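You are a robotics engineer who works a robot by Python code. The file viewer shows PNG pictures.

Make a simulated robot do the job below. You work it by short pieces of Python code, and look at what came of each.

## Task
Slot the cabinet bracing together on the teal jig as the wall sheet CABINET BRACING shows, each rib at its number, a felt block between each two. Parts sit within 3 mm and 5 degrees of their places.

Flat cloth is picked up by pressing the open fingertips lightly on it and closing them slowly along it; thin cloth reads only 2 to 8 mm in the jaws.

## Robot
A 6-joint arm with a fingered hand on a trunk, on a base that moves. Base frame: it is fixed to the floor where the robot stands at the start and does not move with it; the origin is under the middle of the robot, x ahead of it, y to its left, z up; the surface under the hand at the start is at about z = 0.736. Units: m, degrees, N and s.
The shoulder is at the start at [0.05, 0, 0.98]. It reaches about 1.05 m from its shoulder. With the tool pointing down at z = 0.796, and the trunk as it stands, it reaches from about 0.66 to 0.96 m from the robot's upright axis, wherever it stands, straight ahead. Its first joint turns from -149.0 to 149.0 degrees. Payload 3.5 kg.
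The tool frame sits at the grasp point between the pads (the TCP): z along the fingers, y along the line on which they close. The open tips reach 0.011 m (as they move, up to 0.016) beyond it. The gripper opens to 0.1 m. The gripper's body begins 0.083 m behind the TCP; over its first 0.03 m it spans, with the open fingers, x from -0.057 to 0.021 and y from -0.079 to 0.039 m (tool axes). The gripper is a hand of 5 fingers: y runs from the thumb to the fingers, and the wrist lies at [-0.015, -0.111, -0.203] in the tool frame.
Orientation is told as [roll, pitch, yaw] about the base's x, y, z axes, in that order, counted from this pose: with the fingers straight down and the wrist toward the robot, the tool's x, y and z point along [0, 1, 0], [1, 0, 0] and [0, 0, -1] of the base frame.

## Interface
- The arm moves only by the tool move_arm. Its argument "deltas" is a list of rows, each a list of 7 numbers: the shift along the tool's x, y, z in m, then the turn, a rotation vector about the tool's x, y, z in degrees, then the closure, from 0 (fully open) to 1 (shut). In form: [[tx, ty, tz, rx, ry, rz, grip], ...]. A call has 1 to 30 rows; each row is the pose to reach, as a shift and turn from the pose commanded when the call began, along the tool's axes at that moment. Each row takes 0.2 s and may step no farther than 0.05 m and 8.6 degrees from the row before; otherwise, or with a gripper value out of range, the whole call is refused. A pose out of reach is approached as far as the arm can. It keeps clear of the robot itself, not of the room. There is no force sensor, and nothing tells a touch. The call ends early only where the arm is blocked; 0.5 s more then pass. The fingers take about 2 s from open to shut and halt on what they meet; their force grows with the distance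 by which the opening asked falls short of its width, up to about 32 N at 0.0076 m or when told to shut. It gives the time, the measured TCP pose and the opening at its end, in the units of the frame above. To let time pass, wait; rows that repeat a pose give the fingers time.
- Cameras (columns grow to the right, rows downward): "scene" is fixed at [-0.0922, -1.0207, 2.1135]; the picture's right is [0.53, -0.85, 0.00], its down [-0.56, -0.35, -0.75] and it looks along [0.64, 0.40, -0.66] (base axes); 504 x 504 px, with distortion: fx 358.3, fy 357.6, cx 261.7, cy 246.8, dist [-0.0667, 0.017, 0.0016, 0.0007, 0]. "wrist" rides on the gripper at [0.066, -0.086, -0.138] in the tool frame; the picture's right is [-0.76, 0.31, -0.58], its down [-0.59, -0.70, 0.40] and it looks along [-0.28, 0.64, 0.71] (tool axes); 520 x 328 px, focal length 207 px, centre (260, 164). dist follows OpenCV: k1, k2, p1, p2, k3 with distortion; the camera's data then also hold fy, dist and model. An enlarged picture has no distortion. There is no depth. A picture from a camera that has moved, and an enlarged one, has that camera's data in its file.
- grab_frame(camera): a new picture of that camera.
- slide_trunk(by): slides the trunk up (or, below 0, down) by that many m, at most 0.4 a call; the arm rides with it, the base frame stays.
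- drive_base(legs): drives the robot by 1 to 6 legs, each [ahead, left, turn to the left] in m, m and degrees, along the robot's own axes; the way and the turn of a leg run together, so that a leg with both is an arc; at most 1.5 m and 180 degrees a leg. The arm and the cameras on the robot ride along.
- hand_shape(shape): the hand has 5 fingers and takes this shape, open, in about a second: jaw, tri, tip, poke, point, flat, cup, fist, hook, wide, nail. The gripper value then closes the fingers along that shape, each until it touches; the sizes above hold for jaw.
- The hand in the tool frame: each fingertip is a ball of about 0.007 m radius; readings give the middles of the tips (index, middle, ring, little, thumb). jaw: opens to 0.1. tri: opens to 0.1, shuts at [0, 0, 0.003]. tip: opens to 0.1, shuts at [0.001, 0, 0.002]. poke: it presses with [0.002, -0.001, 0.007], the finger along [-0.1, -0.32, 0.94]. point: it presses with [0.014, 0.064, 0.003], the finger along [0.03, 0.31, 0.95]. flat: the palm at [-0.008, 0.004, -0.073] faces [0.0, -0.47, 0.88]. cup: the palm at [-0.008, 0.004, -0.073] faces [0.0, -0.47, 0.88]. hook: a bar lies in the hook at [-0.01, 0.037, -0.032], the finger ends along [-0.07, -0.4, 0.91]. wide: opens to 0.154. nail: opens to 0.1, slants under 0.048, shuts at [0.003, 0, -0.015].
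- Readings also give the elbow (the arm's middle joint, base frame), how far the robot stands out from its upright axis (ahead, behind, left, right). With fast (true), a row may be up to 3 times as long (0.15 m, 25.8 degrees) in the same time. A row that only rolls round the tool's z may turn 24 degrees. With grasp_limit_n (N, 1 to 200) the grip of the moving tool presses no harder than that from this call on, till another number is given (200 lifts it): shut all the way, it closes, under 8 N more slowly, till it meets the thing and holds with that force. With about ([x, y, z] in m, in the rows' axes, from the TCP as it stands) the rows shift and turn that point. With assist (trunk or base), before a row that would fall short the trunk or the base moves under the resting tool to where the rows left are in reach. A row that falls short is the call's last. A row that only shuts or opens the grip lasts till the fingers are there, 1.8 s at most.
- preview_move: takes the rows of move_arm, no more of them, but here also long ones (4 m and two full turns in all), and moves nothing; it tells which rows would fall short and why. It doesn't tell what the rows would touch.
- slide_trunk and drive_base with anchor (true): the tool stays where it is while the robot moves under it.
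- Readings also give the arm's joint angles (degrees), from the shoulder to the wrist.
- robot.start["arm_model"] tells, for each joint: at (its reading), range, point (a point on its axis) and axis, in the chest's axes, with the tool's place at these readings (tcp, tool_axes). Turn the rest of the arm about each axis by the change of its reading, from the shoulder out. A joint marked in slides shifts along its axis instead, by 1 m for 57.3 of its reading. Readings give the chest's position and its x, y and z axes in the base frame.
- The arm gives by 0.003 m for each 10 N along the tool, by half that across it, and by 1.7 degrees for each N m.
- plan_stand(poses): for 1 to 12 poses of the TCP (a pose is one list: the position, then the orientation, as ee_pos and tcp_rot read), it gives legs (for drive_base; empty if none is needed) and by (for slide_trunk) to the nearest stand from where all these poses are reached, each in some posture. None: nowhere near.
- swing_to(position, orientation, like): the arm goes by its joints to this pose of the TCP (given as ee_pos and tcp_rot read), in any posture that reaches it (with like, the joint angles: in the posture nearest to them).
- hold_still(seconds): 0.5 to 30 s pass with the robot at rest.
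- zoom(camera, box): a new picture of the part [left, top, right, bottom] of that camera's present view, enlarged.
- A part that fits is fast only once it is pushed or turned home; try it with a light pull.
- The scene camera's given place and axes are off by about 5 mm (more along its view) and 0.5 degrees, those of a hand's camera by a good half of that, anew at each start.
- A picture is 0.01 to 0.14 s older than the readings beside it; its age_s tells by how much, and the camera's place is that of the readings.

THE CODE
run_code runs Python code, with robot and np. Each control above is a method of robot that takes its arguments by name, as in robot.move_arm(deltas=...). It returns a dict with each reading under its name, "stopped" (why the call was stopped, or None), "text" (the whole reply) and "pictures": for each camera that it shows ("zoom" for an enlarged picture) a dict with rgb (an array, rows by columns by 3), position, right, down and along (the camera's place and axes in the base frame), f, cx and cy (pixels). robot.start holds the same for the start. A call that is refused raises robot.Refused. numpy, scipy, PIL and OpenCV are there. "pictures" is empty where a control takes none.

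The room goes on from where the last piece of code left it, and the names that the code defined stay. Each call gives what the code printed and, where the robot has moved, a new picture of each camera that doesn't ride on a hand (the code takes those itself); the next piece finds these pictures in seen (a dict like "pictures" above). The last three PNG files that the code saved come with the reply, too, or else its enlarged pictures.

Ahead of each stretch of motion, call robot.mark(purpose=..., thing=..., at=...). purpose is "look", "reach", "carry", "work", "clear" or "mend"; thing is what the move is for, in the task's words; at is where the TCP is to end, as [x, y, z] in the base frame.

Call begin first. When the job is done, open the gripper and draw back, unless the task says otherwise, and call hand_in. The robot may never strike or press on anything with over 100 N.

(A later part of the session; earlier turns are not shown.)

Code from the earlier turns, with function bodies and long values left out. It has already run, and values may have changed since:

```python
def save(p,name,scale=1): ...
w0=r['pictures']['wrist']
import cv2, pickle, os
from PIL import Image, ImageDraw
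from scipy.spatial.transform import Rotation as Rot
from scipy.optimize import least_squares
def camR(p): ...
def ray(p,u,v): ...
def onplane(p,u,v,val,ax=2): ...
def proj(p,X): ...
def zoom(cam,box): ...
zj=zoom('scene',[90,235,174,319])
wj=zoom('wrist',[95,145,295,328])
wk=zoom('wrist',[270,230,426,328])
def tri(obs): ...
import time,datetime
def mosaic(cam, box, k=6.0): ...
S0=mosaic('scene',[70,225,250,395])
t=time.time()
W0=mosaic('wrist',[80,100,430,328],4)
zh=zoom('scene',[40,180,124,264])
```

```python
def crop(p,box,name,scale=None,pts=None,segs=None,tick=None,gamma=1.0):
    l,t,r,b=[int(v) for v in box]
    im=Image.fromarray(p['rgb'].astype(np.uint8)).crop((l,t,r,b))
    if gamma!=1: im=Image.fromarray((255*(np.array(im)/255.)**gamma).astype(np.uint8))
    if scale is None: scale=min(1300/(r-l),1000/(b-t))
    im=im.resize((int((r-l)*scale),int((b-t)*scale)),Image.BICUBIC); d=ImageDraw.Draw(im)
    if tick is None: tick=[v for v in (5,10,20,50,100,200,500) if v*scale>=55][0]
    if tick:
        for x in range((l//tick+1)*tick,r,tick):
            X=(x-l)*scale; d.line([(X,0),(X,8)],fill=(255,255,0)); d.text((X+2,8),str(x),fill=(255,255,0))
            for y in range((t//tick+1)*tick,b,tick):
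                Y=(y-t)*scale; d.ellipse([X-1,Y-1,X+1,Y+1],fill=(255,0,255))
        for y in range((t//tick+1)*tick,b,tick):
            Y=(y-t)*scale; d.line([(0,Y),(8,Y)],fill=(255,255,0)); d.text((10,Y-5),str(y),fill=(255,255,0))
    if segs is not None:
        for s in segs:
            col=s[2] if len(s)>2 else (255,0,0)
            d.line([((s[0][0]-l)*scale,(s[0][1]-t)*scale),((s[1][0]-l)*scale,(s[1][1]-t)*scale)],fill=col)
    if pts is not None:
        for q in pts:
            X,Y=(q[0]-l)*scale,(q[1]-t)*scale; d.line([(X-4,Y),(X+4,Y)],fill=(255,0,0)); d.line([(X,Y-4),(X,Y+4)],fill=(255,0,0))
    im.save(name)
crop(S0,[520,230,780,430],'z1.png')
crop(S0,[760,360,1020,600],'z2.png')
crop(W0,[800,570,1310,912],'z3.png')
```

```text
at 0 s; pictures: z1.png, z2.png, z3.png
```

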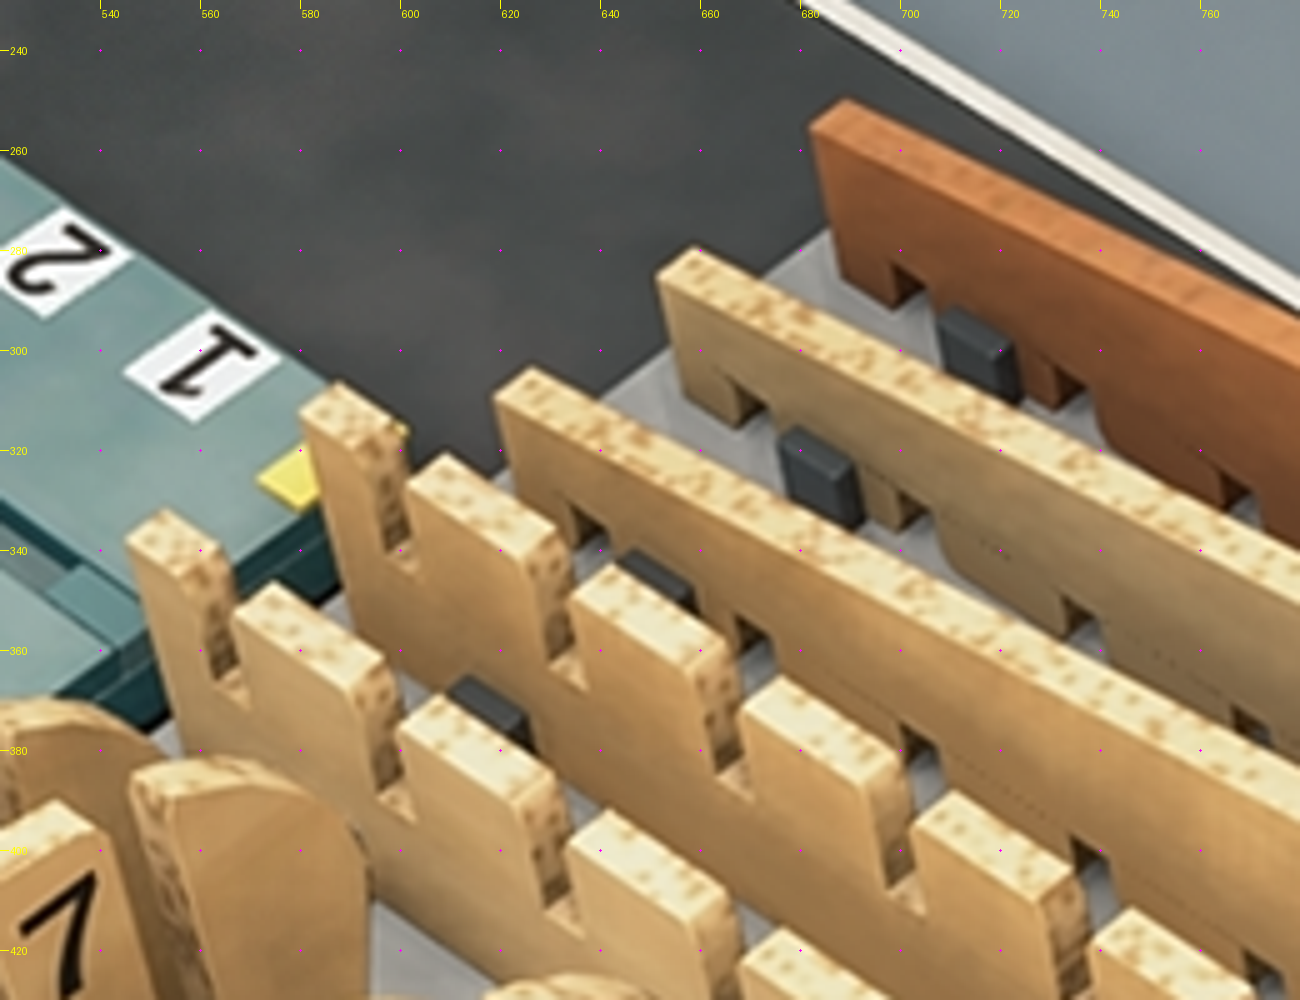

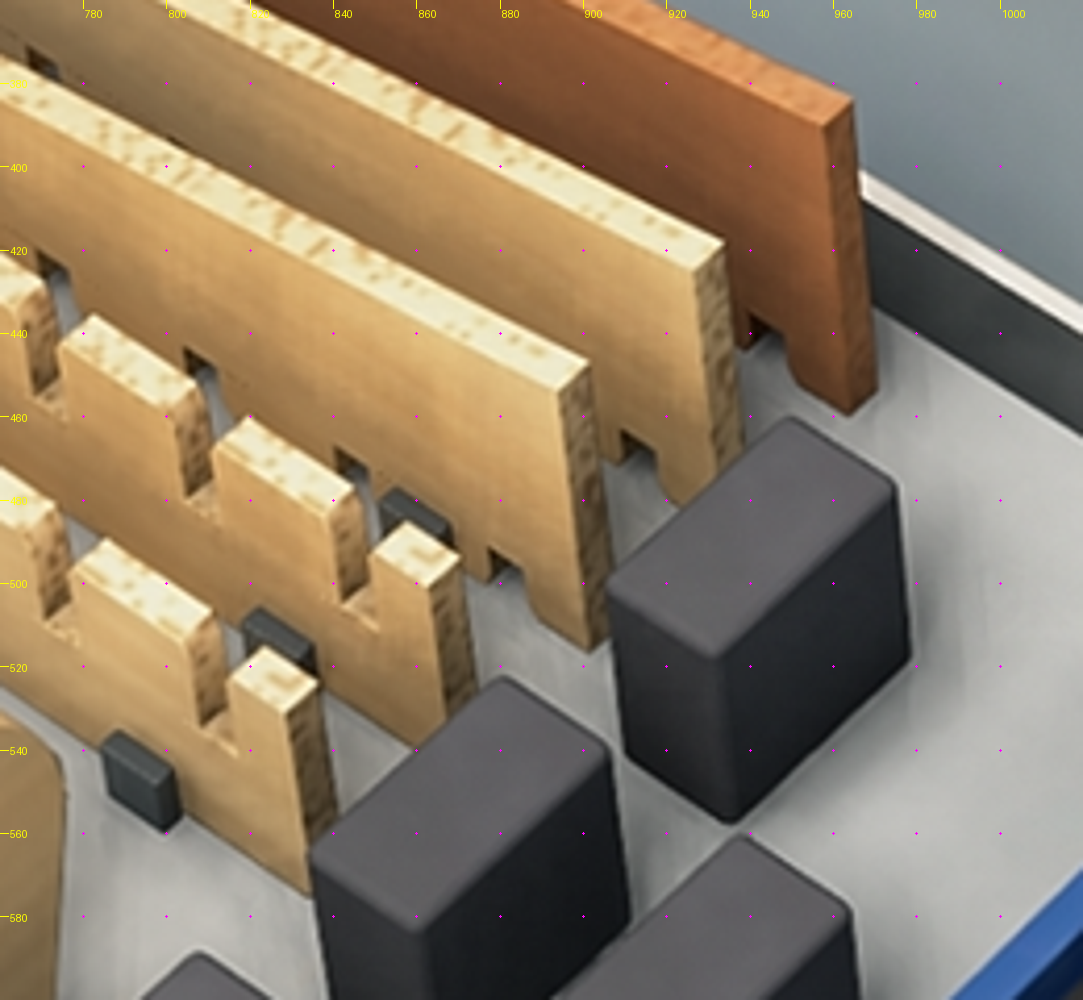

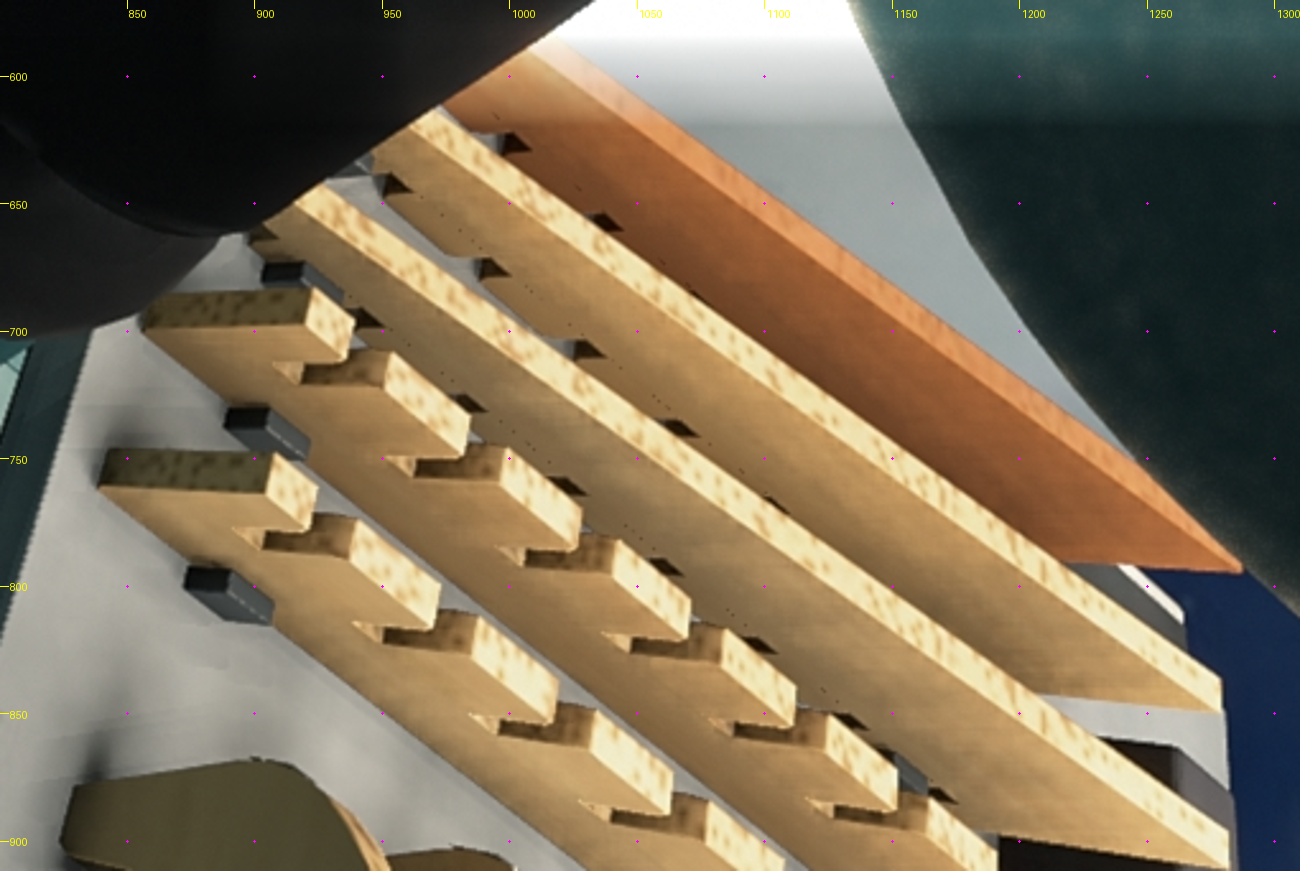

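```python
def corr(p,dp,dr):
    q=dict(p); R=camR(p); R2=Rot.from_rotvec(dr).as_matrix().T@R   # errors in camera axes
    q['position']=np.array(p['position'])+R.T@dp; q['right'],q['down'],q['along']=R2; return q
pairs={'tc':((425,69),(425,60)),'A':((176,248),(89,501)),'B':((350,143),(391,232)),
'l8':((365,167),(434,293)),'l7':((390,185),(489,341)),'l6':((417,204),(544,387)),'l5':((445,223),(597,431)),'l4':((471,242),(647,474)),'l3':((500,262),(696,516)),
'r1n':((545,337.6),(904.5,762.5)),'r1f':((552.6,331.6),(907.5,748)),'r2n':((580,312),(919.5,698)),'r2f':((587.5,306),(922.5,683.5)),
'tAn':((893.8,454),(1282,911)),'tAf':((901,447),(1282,896.5)),'tBn':((926.5,424.7),(1279.5,849.5)),'tBf':((933.5,418),(1279.5,836)),'spn':((957.7,390.5),(1287.5,794.5))}
names=list(pairs)
X0=np.array([tri([(S0,*pairs[n][0]),(W0,*pairs[n][1])])[0] for n in names])
def tool(r):
    R0=np.array([[0,1,0],[1,0,0],[0,0,-1.]]).T
    return np.array(r['ee_pos'],float),Rot.from_euler('xyz',r['tcp_rot'],degrees=True).as_matrix()@R0
p0,R0_=tool(robot.start); tips=p0+np.array(robot.start['fingertips'])@R0_.T
print(proj(W0,tips),proj(zh,tips)*2)
def res(x):
    s=corr(S0,x[:3],x[3:6]);w=corr(W0,x[6:9],x[9:12]);X=x[12:].reshape(-1,3)
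    r=[(proj(s,X)-np.array([pairs[n][0] for n in names])).ravel()/.7,(proj(w,X)-np.array([pairs[n][1] for n in names])).ravel()/.7]
    r+=[x[:3]/[.005,.005,.01],x[3:6]/np.radians(.4),x[6:9]/.003,x[9:12]/np.radians(.25)]
    zs=X[1:9,2]; r+=[(zs-zs.mean())/.0005,[(X[0,2]-.736)/.002],(X[9:13,2]-X[9:13,2].mean())/.0005,(X[13:17,2]-X[13:17,2].mean())/.0005]
    r+=[(proj(corr(zh,x[:3],x[3:6]),tips[4])[0]*2-[552,632])/4,(proj(w,tips[:2])-[[763,208],[809,252]]).ravel()/3]
    return np.concatenate(r)
sol=least_squares(res,np.r_[np.zeros(12),X0.ravel()],x_scale=1e-3); x=sol.x
print(x[:3],np.degrees(x[3:6]),x[6:9],np.degrees(x[9:12]),sol.cost); print(res(x).round(1))
for n,X in zip(names,x[12:].reshape(-1,3)): print(n,X)
cs=x[:6].copy();cw=x[6:12].copy()
Sc=corr(S0,cs[:3],cs[3:]);Wc=corr(W0,cw[:3],cw[3:])
```

```text
[[752.103  220.1264]
 [794.7293 258.8006]
 [848.7378 291.7709]
 [950.3153 308.9721]
 [574.4987 711.065 ]] [[767.4979 456.1663]
 [801.1771 472.479 ]
 [823.4527 478.5118]
 [826.242  454.6926]
 [556.0282 606.4079]]
[0.0005 0.0004 0.0014] [ 0.2623 -0.0173  0.2833] [-0.0018  0.002   0.0034] [-0.0684 -0.2902  0.0048] 9.722737654893054
[-0.2  0.2 -0.1 -1.  -0.3  0.2 -0.3 -0.1  0.   0.3  0.2 -0.2  0.1 -0.5  1.  -0.3  0.5 -0.4  0.2 -0.2 -0.3  0.5 -0.8  1.  -0.8  1.2 -0.2 -0.2  0.1 -0.2  0.1
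 -0.2  0.4 -0.3  0.1 -0.1  0.2 -0.1  0.   0.3  0.2 -0.1  0.2 -0.  -0.  -0.1 -0.2  0.1 -0.1  0.2 -0.8  0.4 -0.4  0.3 -0.1  0.1  0.2 -0.3  0.6 -0.7  0.6 -0.8
  0.4 -0.  -0.1  0.1 -0.1  0.1 -0.7  0.4 -0.1  0.1  0.1  0.1  0.1  0.7 -0.   0.7 -0.6  0.7  1.1 -0.3 -1.2  0.  -0.5 -0.1 -0.2  0.1  0.1 -0.1  0.5  0.2 -0.3
  0.   0.1 -0.1  0.  -0.6  0.1 -0.   0.5  0.5  0.5  0.4  0.7 -0.6 -0.7]
tc [0.9475 0.5191 0.7354]
A [0.6188 0.4882 0.7643]
B [0.8054 0.4635 0.7645]
l8 [0.7886 0.4242 0.7645]
l7 [0.7827 0.3832 0.7646]
l6 [0.7777 0.3414 0.7646]
l5 [0.7729 0.2996 0.7645]
l4 [0.7671 0.259  0.7648]
l3 [0.7619 0.2172 0.7647]
r1n [0.6807 0.0683 0.819 ]
r1f [0.6886 0.0676 0.819 ]
r2n [0.7176 0.0639 0.819 ]
r2f [0.7262 0.0633 0.819 ]
tAn [ 0.7187 -0.2743  0.8408]
tAf [ 0.7273 -0.2752  0.8411]
tBn [ 0.7565 -0.2786  0.8411]
tBf [ 0.7652 -0.2794  0.8413]
spn [ 0.7939 -0.2829  0.8487]
at 0 s; pictures: none, as the robot has not moved
```

```python
crop(S0,[160,130,420,330],'z1.png',gamma=.7)
crop(S0,[380,350,680,630],'z2.png')
crop(S0,[560,470,1000,880],'z3.png',gamma=.7)
```

```text
at 0 s; pictures: z1.png, z2.png, z3.png
```

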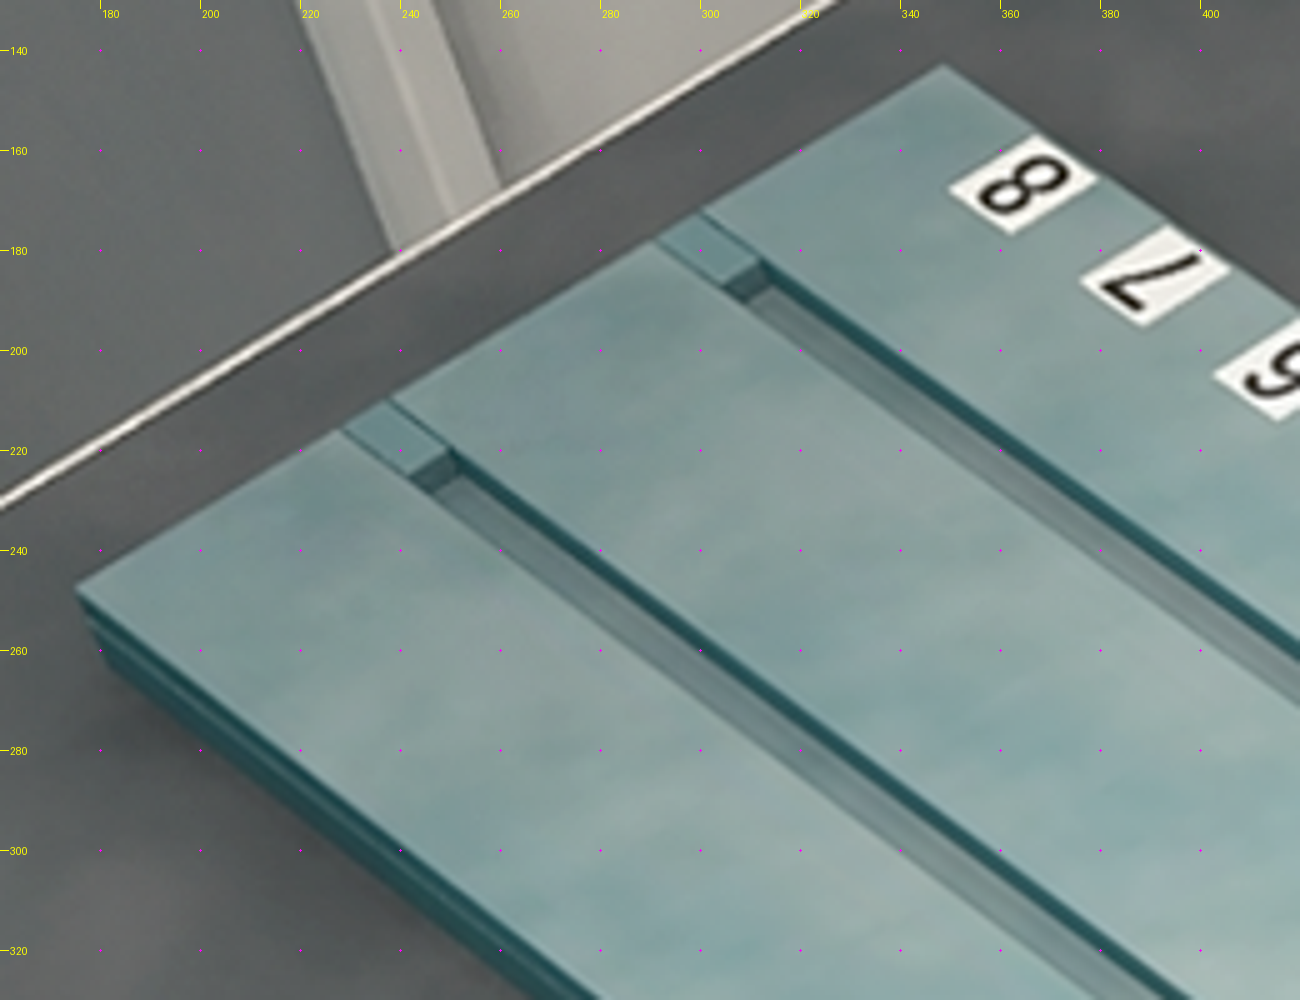

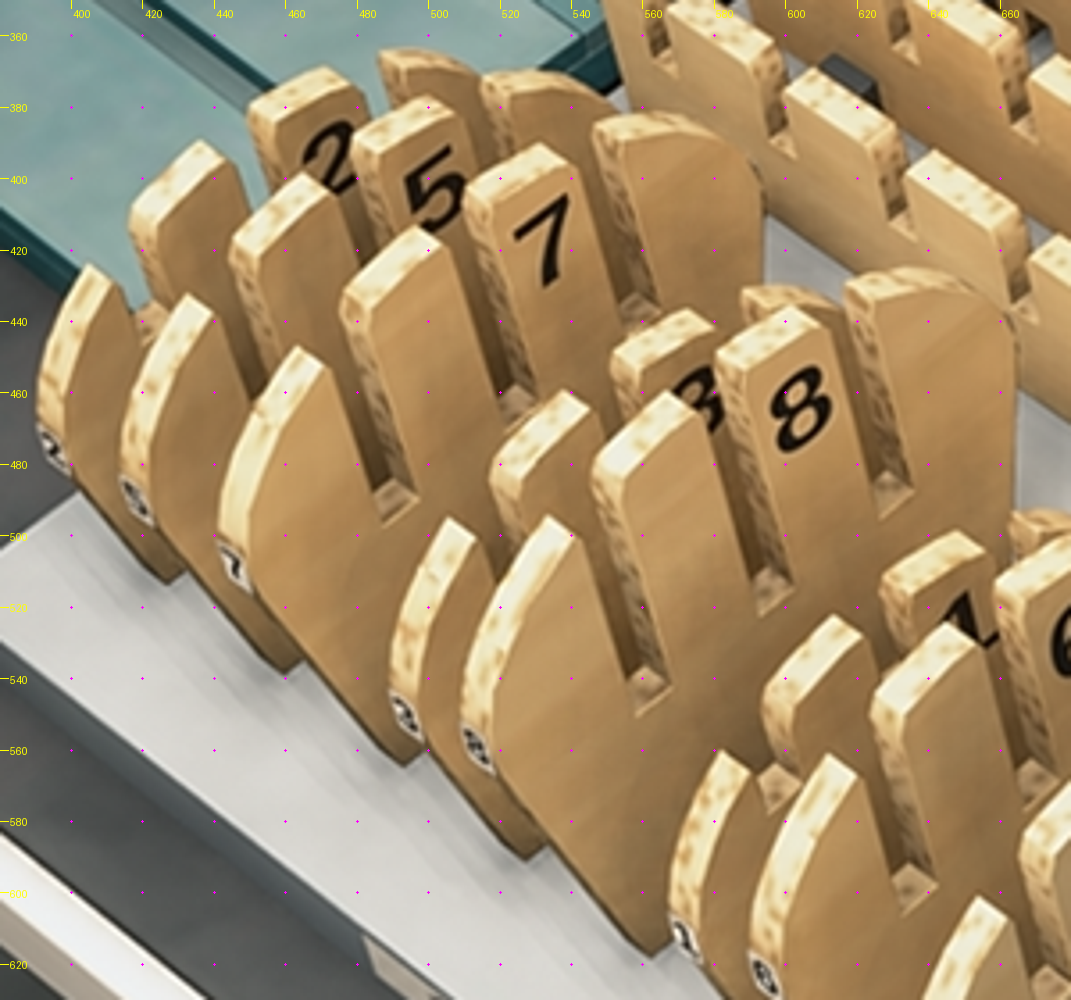

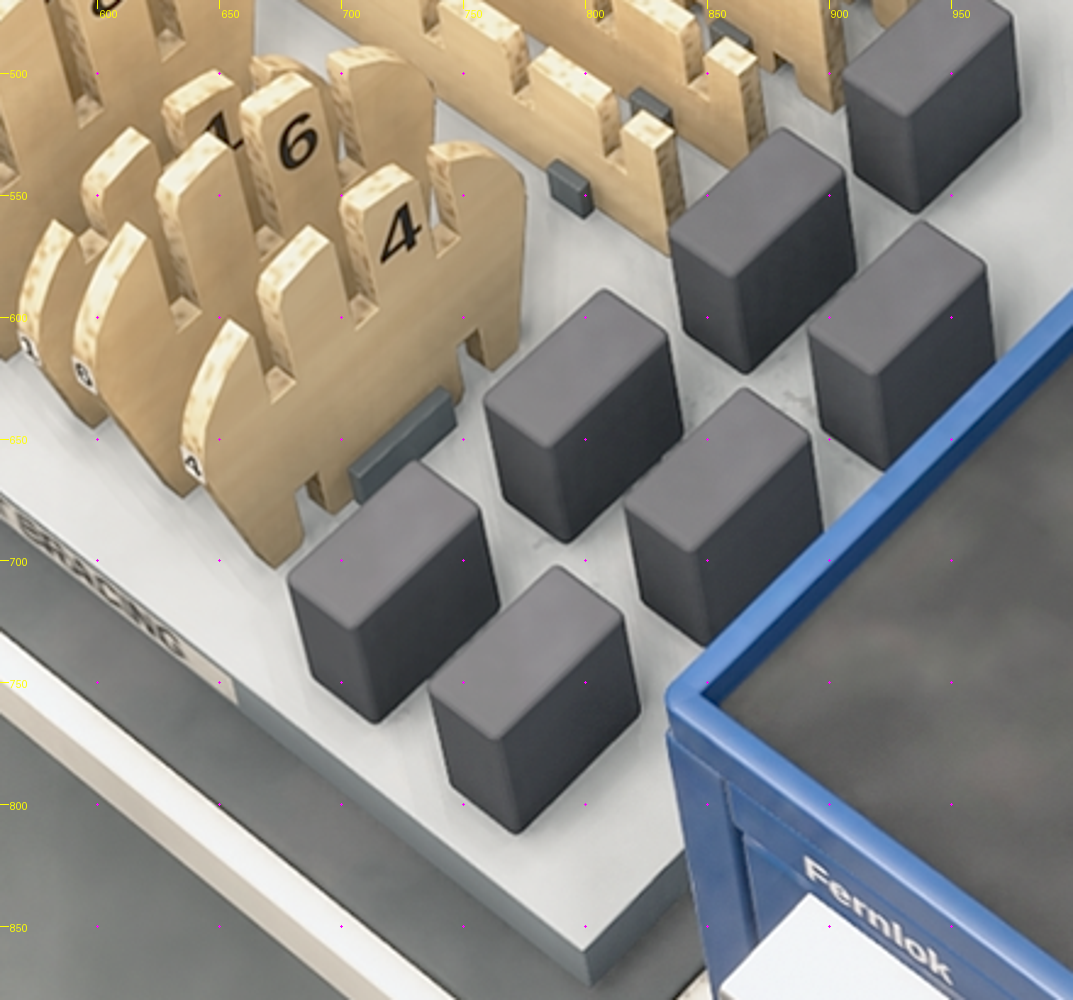

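```python
def zat(p,u,v,xy):
    d=ray(p,u,v);o=np.array(p['position']); t=(np.array(xy[:2])-o[:2])@d[:2]/(d[:2]@d[:2]); return o+t*d
print('jig A bottom',zat(Sc,181.5,263.5,[0.6188,0.4882]))
print('rail1 bottom',zat(Wc,838.5,761.5,[0.6807,0.0683]), 'rail2',zat(Wc,855,699,[0.7176,0.0639]))
print('topA bottom',zat(Sc,901.5,516.5,[0.7187,-0.2743]),'spine',zat(Sc,964,460,[0.7939,-0.2829]))
tb=onplane(Sc,803,874,0.736); print('tray corner',tb,zat(Sc,799.5,859,tb))
for n,uv in [('near-left',(26,310)),('near-right',(802,936)),('far edge',(1000,422))]: print('table',n,onplane(Sc,*uv,.736))
ZT=0.758
print('tray left',onplane(Sc,364,517,ZT),onplane(Sc,799.5,859,ZT))
print('rail ends',onplane(Sc,828.8,531.5,.819),onplane(Sc,863,501.5,.819))
print('rib feet',[onplane(Sc,*uv,ZT) for uv in [(427,513.5),(460,538.5),(493.5,565),(527.5,591),(562.5,618),(599,645),(636,674),(673,703)]], onplane(Sc,773,611,ZT))
print('block bottoms',[onplane(Sc,*uv,ZT) for uv in [(714,767),(688,746),(765,719),(772,812),(793,693),(866,623),(936,558)]])
b=onplane(Sc,714,768,ZT); print('block top',zat(Sc,705,728,b))
# cabinet
sc0=robot.start['pictures']['scene']
zc=zoom('scene',[190,260,440,504]); zcc=corr(zc,cs[:3],cs[3:]); save(zc,'z1.png',2)
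```

```text
jig A bottom [0.6178 0.4887 0.744 ]
rail1 bottom [0.6794 0.0679 0.7641] rail2 [0.7175 0.0639 0.7632]
topA bottom [ 0.7185 -0.2741  0.7631] spine [ 0.7937 -0.2826  0.7628]
tray corner [ 0.4399 -0.3929  0.736 ] [ 0.4398 -0.3928  0.7563]
table near-left [0.5068 0.5693 0.736 ]
table near-right [ 0.4028 -0.4219  0.736 ]
table far edge [ 0.8622 -0.2697  0.736 ]
tray left [0.4917 0.1027 0.758 ] [ 0.4391 -0.3935  0.758 ]
rail ends [ 0.6438 -0.2659  0.819 ] [ 0.6811 -0.2704  0.819 ]
rib feet [array([0.5212, 0.0615, 0.758 ]), array([0.517 , 0.0196, 0.758 ]), array([ 0.512 , -0.0228,  0.758 ]), array([ 0.5076, -0.0641,  0.758 ]), array([ 0.5031, -0.1059,  0.758 ]), array([ 0.4993, -0.1476,  0.758 ]), array([ 0.4944, -0.19  ,  0.758 ]), array([ 0.4896, -0.2313,  0.758 ])] [ 0.5942 -0.2417  0.758 ]
block bottoms [array([ 0.464 , -0.2935,  0.758 ]), array([ 0.4674, -0.2656,  0.758 ]), array([ 0.5151, -0.2992,  0.758 ]), array([ 0.4577, -0.3533,  0.758 ]), array([ 0.5438, -0.3027,  0.758 ]), array([ 0.6232, -0.3107,  0.758 ]), array([ 0.7024, -0.3201,  0.758 ])]
block top [ 0.4639 -0.2946  0.809 ]
at 0 s; pictures: z1.png
```

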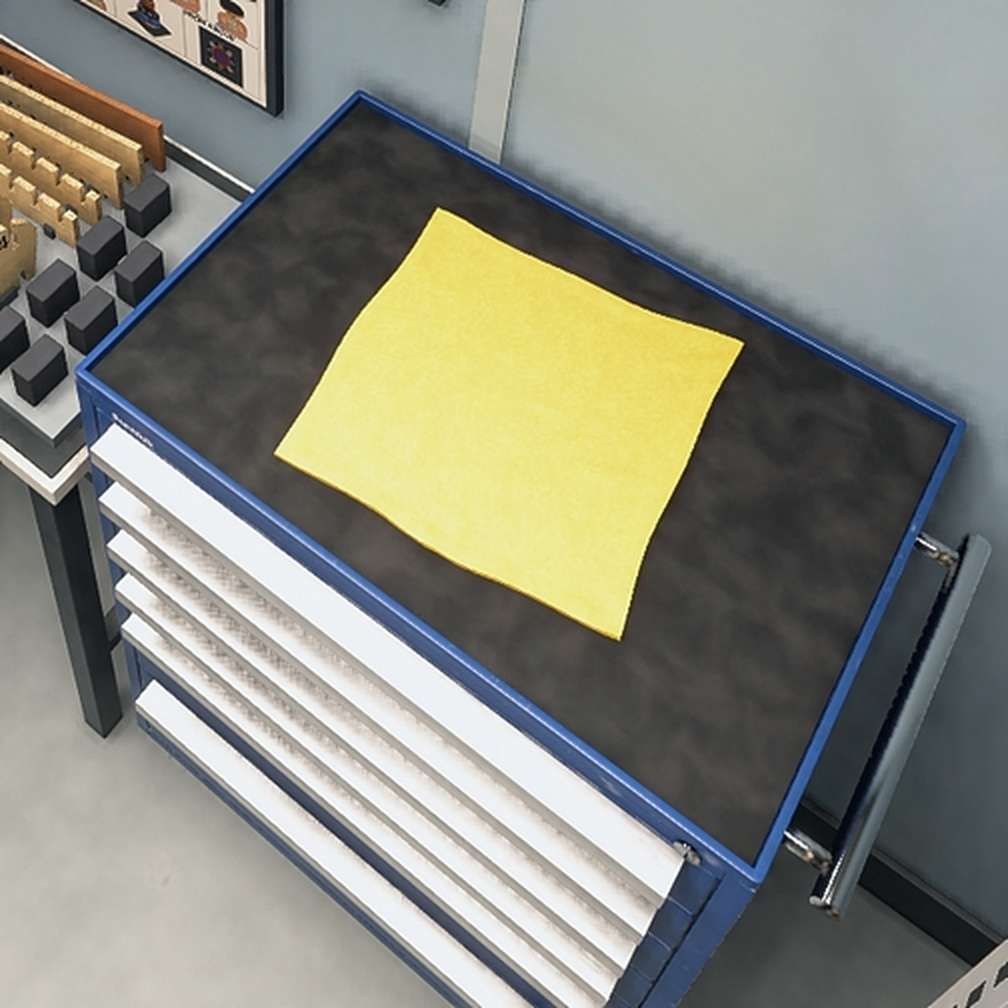

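```python
AM=robot.start['arm_model']
RT0=np.array([[0,1,0],[1,0,0],[0,0,-1.]]).T
def Rtool(yaw,pitch=0,roll=0): return Rot.from_euler('xyz',[roll,pitch,yaw],degrees=True).as_matrix()@RT0
def fk(q):
    R=np.eye(3);t=np.zeros(3)
    for i in range(7):
        a=np.array(AM['axis'][i]); 
        if not a.any(): continue
        a=a/np.linalg.norm(a); d=q[i]-AM['at'][i]; pt=np.array(AM['point'][i])
        if AM['slides'][i]: Ri=np.eye(3);ti=a*d/57.3
        else: Ri=Rot.from_rotvec(a*np.radians(d)).as_matrix();ti=pt-Ri@pt
        t=R@ti+t;R=R@Ri
    return R@np.array(AM['tcp'])+t,R@np.array(AM['tool_axes']).T
def ik(p,R,stand,q0):
    x,y,h,z=stand; Rb=Rot.from_euler('z',h,degrees=True).as_matrix()
    pc=Rb.T@(np.array(p)-[x,y,z]);Rc=Rb.T@R
    idx=[0,1,3,4,5,6]
    def f(v):
        q=np.array(q0,float);q[idx]=v;a,b=fk(q)
        return np.r_[(a-pc)*100,Rot.from_matrix(b@Rc.T).as_rotvec()*20]
    s=least_squares(f,np.array(q0,float)[idx]);q=np.array(q0,float);q[idx]=s.x
    return q
def margin(q):
    rg=np.array(AM['range']);m=np.minimum(q-rg[:,0],rg[:,1]-q);m[2]=99;m[3]*=5;return m.min()
def chain(poses,stand,q0=None,show=True):
    q=np.array(AM['at'] if q0 is None else q0,float);prev=None;out=[]
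    for n,p,yaw in poses:
        if prev is not None:
            k=int(abs(yaw-prev[1])//25)+1
            for s in np.arange(1,k)/k: q=ik(np.array(prev[0])*(1-s)+np.array(p)*s,Rtool(prev[1]*(1-s)+yaw*s),stand,q)
        q=ik(p,Rtool(yaw),stand,q);prev=(p,yaw);out.append(margin(q))
        if show: print(n.ljust(10),q.round(1),round(margin(q),1))
    return out
P1=[('rail1',(.665,-.10,.80),-6.5),('up',(.665,-.10,.90),-6.5),('jig1',(.655,.295,.79),-7.5),('jig2',(.725,.285,.79),-7.5),('up',(.725,.285,.88),-7.5)]
P2=[('rib2',(.57,.06,.82),83.5),('up',(.57,.06,.97),83.5),('rib8',(.555,-.105,.85),83.5),('up',(.555,-.105,1.0),83.5),('rib4',(.54,-.23,.83),83.5),('up',(.54,-.23,.97),83.5),('j8',(.71,.435,.85),82.5),('up',(.71,.435,.95),82.5),('j1',(.67,.145,.82),82.5)]
P3=[('b',(.49,-.28,.80),-6.5),('up',(.49,-.28,.95),-6.5),('b',(.73,-.31,.80),-6.5),('j78',(.707,.415,.80),-7.5),('up',(.707,.415,.95),-7.5)]
P4=[('spine',(.815,-.13,.81),-6.5),('up',(.815,-.13,.95),-6.5),('j',(.69,.31,.95),172.5),('j',(.69,.31,.86),172.5)]
for st in [(0,0,0,.98),(0,0,0,1.2)]:
    print(st)
    for P in (P1,P1[:1]+P2,P3,P4): chain(P,st);print()
print(onplane(zcc,39,185,.9),onplane(zcc,39,185,.95),onplane(zcc,39,185,1.0), onplane(zcc,180,46,.95))
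```

```text
(0, 0, 0, 0.98)
rail1      [ 11.4  92.6   0.    1.9   3.5 -55.7  -5.9] 9.3
up         [ 11.3 103.5   0.    2.7   3.1 -66.6  -5.1] 13.3
jig1       [-31.   91.3   0.    5.4 -25.  -63.1  44.3] 27.0
jig2       [-27.   91.2   0.    8.6 -22.9 -61.3  40.2] 43.2
up         [-27.   99.3   0.    9.1 -21.5 -68.8  36.8] 38.7

rail1      [ 11.4  92.6   0.    1.9   3.5 -55.7  -5.9] 9.3
rib2       [  5.6  94.7   0.    2.6  37.  -93.1 -86.4] 13.1
up         [   5.5  110.2    0.     4.5   38.5 -105.4  -76.8] 9.6
rib8       [  23.1   97.6    0.     4.3   36.8 -105.9  -98.8] 9.1
up         [  23.   112.1    0.     6.5   40.4 -117.3  -89.1] -2.3
rib4       [  34.7   95.1    0.     6.9   34.5 -110.7 -110.2] 4.3
up         [  34.7  107.9    0.     8.5   38.2 -121.  -101.8] -6.0
j8         [-26.2  95.6   0.   14.8  31.1 -75.3 -58.9] 20.9
up         [-26.2 103.2   0.   15.8  30.3 -81.8 -54.9] 16.2
j1         [ -3.2  94.    0.    8.1  36.2 -86.8 -79.1] 28.2

b          [ 40.7  93.1   0.   -2.8  22.3 -62.9 -39. ] -13.8
up         [ 40.6 111.9   0.   -0.9  20.  -80.5 -31.9] -4.5
b          [ 28.7  92.1   0.    9.6  15.5 -58.1 -26.4] 45.9
j78        [-37.4  91.9   0.   11.8 -27.7 -66.4  50.3] 36.2
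up         [-37.4 104.1   0.   13.  -25.9 -77.4  44.5] 30.2

spine      [ 11.3  92.9   0.   10.6   3.4 -56.   -5.8] 41.8
up         [ 11.3 104.6   0.   11.9   3.1 -67.7  -5.1] 33.4
j          [ -22.6  102.     0.    20.2   24.  -132.5 -138.4] -17.5
j          [ -22.5   95.8    0.    19.4   22.  -126.8 -141.5] -11.8

(0, 0, 0, 1.2)
rail1      [ 11.4  69.    0.    3.9   5.4 -32.1  -8.5] 19.7
up         [ 11.4  79.3   0.    2.4   4.3 -42.4  -7.1] 11.8
jig1       [-31.   70.1   0.    7.5 -32.5 -44.4  56.8] 32.1
jig2       [-26.9  71.8   0.   10.5 -29.5 -43.9  50.9] 33.8
up         [-27.   79.5   0.    9.3 -26.2 -50.7  46. ] 41.5

rail1      [ 11.4  69.    0.    3.9   5.4 -32.1  -8.5] 19.7
rib2       [   5.6   71.4    0.     4.2   38.5  -74.6 -100.8] 21.0
up         [  5.6  87.1   0.    2.6  37.  -87.  -91. ] 12.8
rib8       [  23.1   75.1    0.     5.2   35.2  -87.7 -112.1] 25.8
up         [  23.1   90.4    0.     4.    35.8 -100.1 -103.2] 14.9
rib4       [  34.7   74.5    0.     8.1   32.   -93.4 -121.8] 21.6
up         [  34.7   87.5    0.     6.8   33.1 -104.3 -114.7] 10.7
j8         [-26.2  78.7   0.   15.4  34.8 -61.  -68.8] 17.8
up         [-26.2  86.3   0.   14.7  32.8 -67.4 -64.1] 21.5
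j1         [ -3.1  74.1   0.    9.5  38.6 -70.9 -91.4] 36.1

b          [ 40.7  65.5   0.   -0.3  33.  -38.3 -55.5] -1.7
up         [ 40.7  83.8   0.   -2.7  24.5 -54.4 -43.3] -13.3
b          [ 28.7  73.1   0.   11.2  20.7 -40.  -34.2] 35.1
j78        [-37.4  73.9   0.   13.3 -33.3 -50.9  60.9] 28.3
up         [-37.4  86.    0.   11.8 -29.1 -61.3  53.4] 35.8

spine      [ 11.4  74.3   0.   12.1   4.7 -37.5  -7.7] 34.6
up         [ 11.4  86.    0.   10.7   3.8 -49.1  -6.4] 41.5
j          [ -22.5   86.7    0.    19.2   19.9 -118.3 -145.4] -3.3
j          [ -22.5   80.4    0.    19.8   18.9 -112.4 -147.7] -3.9

[ 0.4544 -0.4338  0.9   ] [ 0.4319 -0.458   0.95  ] [ 0.4094 -0.4822  1.    ] [ 0.8882 -0.5083  0.95  ]
at 0 s; pictures: none, as the robot has not moved
```

```python
robot.mark(purpose='reach',thing='first bottom rail',at=[0.665,-0.10,0.80])
r=robot.hand_shape(shape='tri'); print(r['text'])
zh=zoom('scene',[40,180,124,264]); save(zh,'z1.png',2)
w=robot.grab_frame(camera='wrist')['pictures']['wrist']; save(w,'z2.png',2)
```

```text
clock: 0.9
ee_pos: [0.637, 0.3815, 1.0714]
tcp_rot: [-0.1, -0.2, 0.0]
gripper_width: 0.0996
shape: tri
fingertips: [[0.0096, 0.0545, -0.0002], [-0.0086, 0.0573, 0.0045], [-0.0243, -0.0152, -0.0351], [-0.0351, -0.0145, -0.0425], [-0.0001, -0.0586, 0.0031]]
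joint angles: [-37.4, 116.1, 0.0, 10.8, -21.6, -85.5, 33.2]
elbow: [0.4564, 0.3116, 1.2316]
trunk travel left (down, up): [-0.475, 0.235]
robot x, y, heading: [-0.0004, 0.0046, -0.0]
stands out: [0.708, 0.31, 0.467, 0.31]
chest position: [-0.0002, 0.0011, 0.9796]
chest axes: [[1.0, 0.0, 0.0008], [0.0, 1.0, -0.0015], [-0.0008, 0.0015, 1.0]]
at 1 s; pictures: scene, z1.png, z2.png
```

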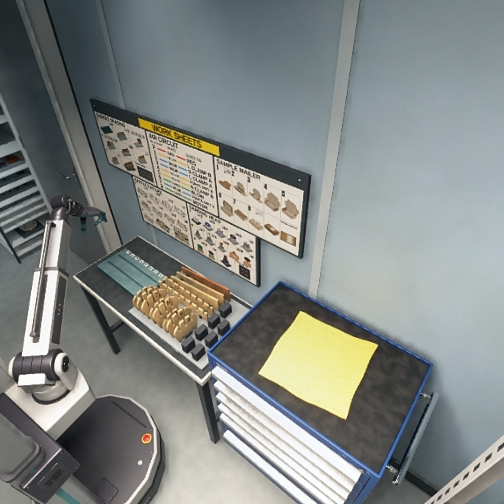

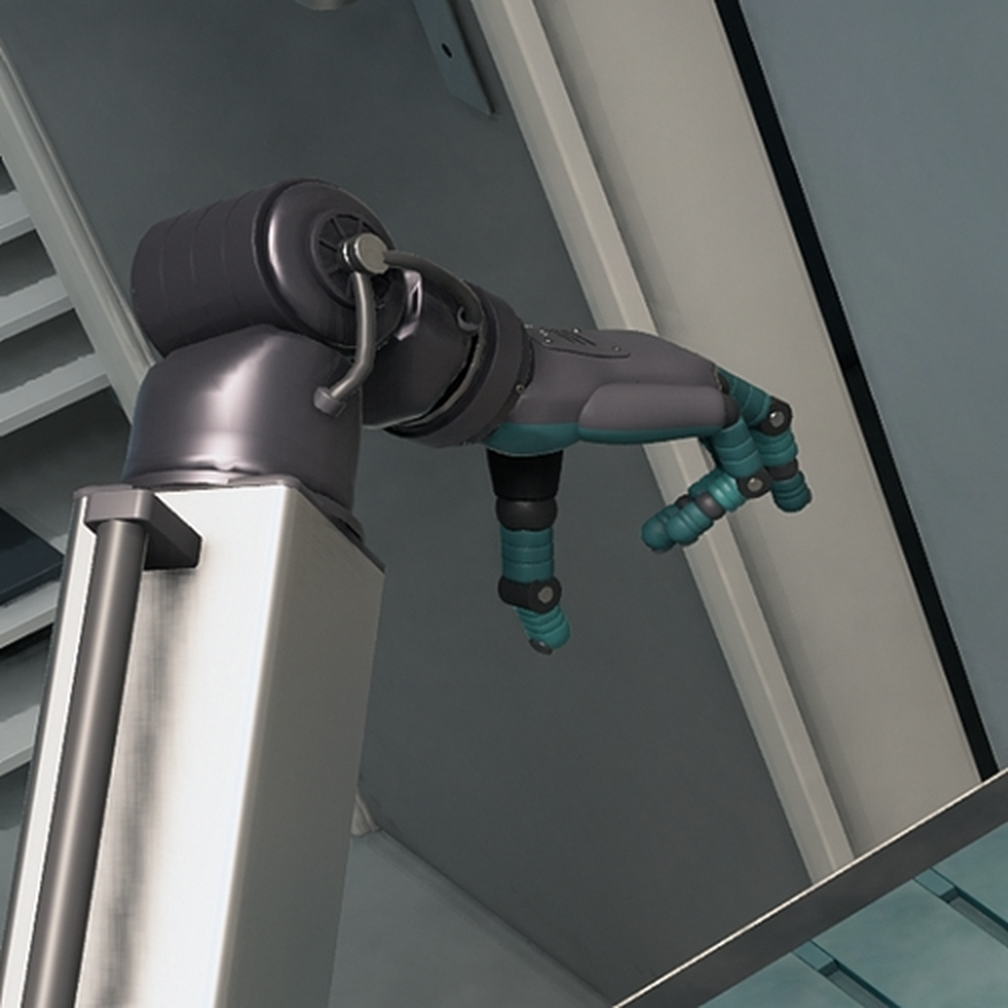

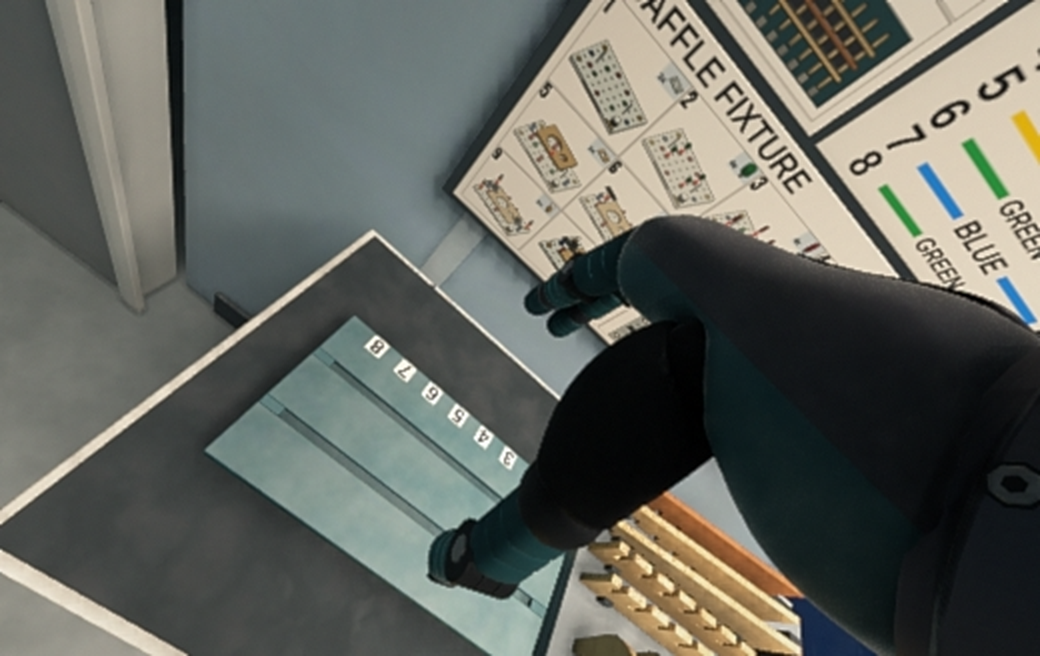

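```python
from scipy.spatial.transform import Slerp
class St: pass
st=St(); st.p=np.array([0.6372,0.3814,1.0715]); st.R=Rtool(0,-0.1,-0.1); st.g=0.0; st.r=r; st.log=[]
def brief(r):
    print('t',r['clock'],'pos',r['ee_pos'],'rot',r['tcp_rot'],'w',r['gripper_width'],'q',r['joint angles'],'chest',r['chest position'],'stopped',r['stopped'])
def rows_of(poses):
    return [[*(st.R.T@(p-st.p)),*np.degrees(Rot.from_matrix(st.R.T@R).as_rotvec()),float(np.clip(g,0,1))] for p,R,g in poses]
def send(poses,quiet=False,**kw):
    for i in range(0,len(poses),30):
        ch=poses[i:i+30]
        r=robot.move_arm(deltas=[[float(v) for v in row] for row in rows_of(ch)],**kw)
        st.p,st.R,st.g=np.array(ch[-1][0],float),ch[-1][1],ch[-1][2]; st.r=r; st.log.append({k:v for k,v in r.items() if k!='pictures'})
        if r['stopped']:
            print('STOPPED',r['text']); st.p,st.R=tool(r); break
    if not quiet: brief(r); print('   meas-cmd mm',((np.array(r['ee_pos'])-st.p)*1000).round(1),'deg',np.degrees(Rot.from_matrix(tool(r)[1]@st.R.T).as_rotvec()).round(2))
    return r
def plan(wps,v=0.04,w=7.5,blend=0.03,a0=0.012,aend=0.008):
    """wps: list of (p,R or None,g or None); smooth path with rounded corners and eased ends"""
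    P=[st.p.copy()];Rs=[st.R];G=[st.g]
    for p,R,g in wps:
        P.append(np.array(p,float));Rs.append(Rs[-1] if R is None else R);G.append(G[-1] if g is None else g)
    seg=[max(np.linalg.norm(P[i+1]-P[i]),np.degrees(Rot.from_matrix(Rs[i].T@Rs[i+1]).magnitude())*v/w,1e-4) for i in range(len(P)-1)]
    s=np.r_[0,np.cumsum(seg)];L=s[-1];P=np.array(P)
    def lin(u): return np.array([np.interp(u,s,P[:,k]) for k in range(3)])
    def pos(u):
        for i in range(1,len(s)-1):
            b=min(blend,seg[i-1]/2,seg[i]/2)
            if abs(u-s[i])<b:
                t=(u-s[i]+b)/(2*b); return (1-t)**2*lin(s[i]-b)+2*t*(1-t)*P[i]+t*t*lin(s[i]+b)
        return lin(u)
    n=1
    while True:
        stp=np.minimum(np.minimum(a0*np.arange(1,n+1)**1.2,aend*np.arange(n,0,-1)**1.2),v)
        if stp.sum()>=L: break
        n+=1
    us=np.minimum(np.cumsum(stp)*L/stp.sum(),L); sl=Slerp(s,Rot.from_matrix(np.array(Rs)))
    return [(pos(u),sl([u]).as_matrix()[0],float(np.interp(u,s,G))) for u in us]
def go(wps,kw={},**k): return send(plan(wps,**k),**kw)
views={}
def look(name,box=[0,60,400,328],k=4):
    m=mosaic('wrist',box,k); m['r']={k_:v for k_,v in st.r.items() if k_!='pictures'}; m['cmd']=(st.p.copy(),st.R.copy()); views[name]=m; return m
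W0['r']={k:v for k,v in robot.start.items() if k!='pictures'}; views['W0']=W0
r=go([((0.652,0.17,0.955),Rtool(-6.5),0.76)])
print(r['fingertips'])
W1=look('W1',[0,0,430,328]); save(W1,'z1.png')
def sbox(X,half=42):
    u=cv2.projectPoints((np.array([X],float)-Sc['position'])@camR(Sc).T,np.zeros(3),np.zeros(3),np.array([[sc0['f'],0,sc0['cx']],[0,sc0['fy'],sc0['cy']],[0,0,1]]),sc0['dist'])[0].ravel()
    return [u[0]-half,u[1]-half,u[0]+half,u[1]+half]
zh=zoom('scene',sbox(st.p+[-.03,0,.06])); save(zh,'z2.png',2)
```

```text
t 3.8 pos [0.653, 0.1689, 0.955] rot [0.1, -0.3, -6.3] w 0.024 q [-18.6, 108.9, 0.0, 3.8, -15.1, -74.8, 24.4] chest [-0.0001, 0.0007, 0.9796] stopped None
   meas-cmd mm [ 1.  -1.1  0. ] deg [ 0.07 -0.31  0.2 ]
[[0.0086, 0.0189, 0.0041], [-0.0087, 0.0189, 0.0044], [-0.0241, -0.0171, -0.0412], [-0.033, -0.017, -0.0492], [0.0006, -0.0203, 0.0031]]
at 4 s; pictures: scene, z1.png, z2.png
```

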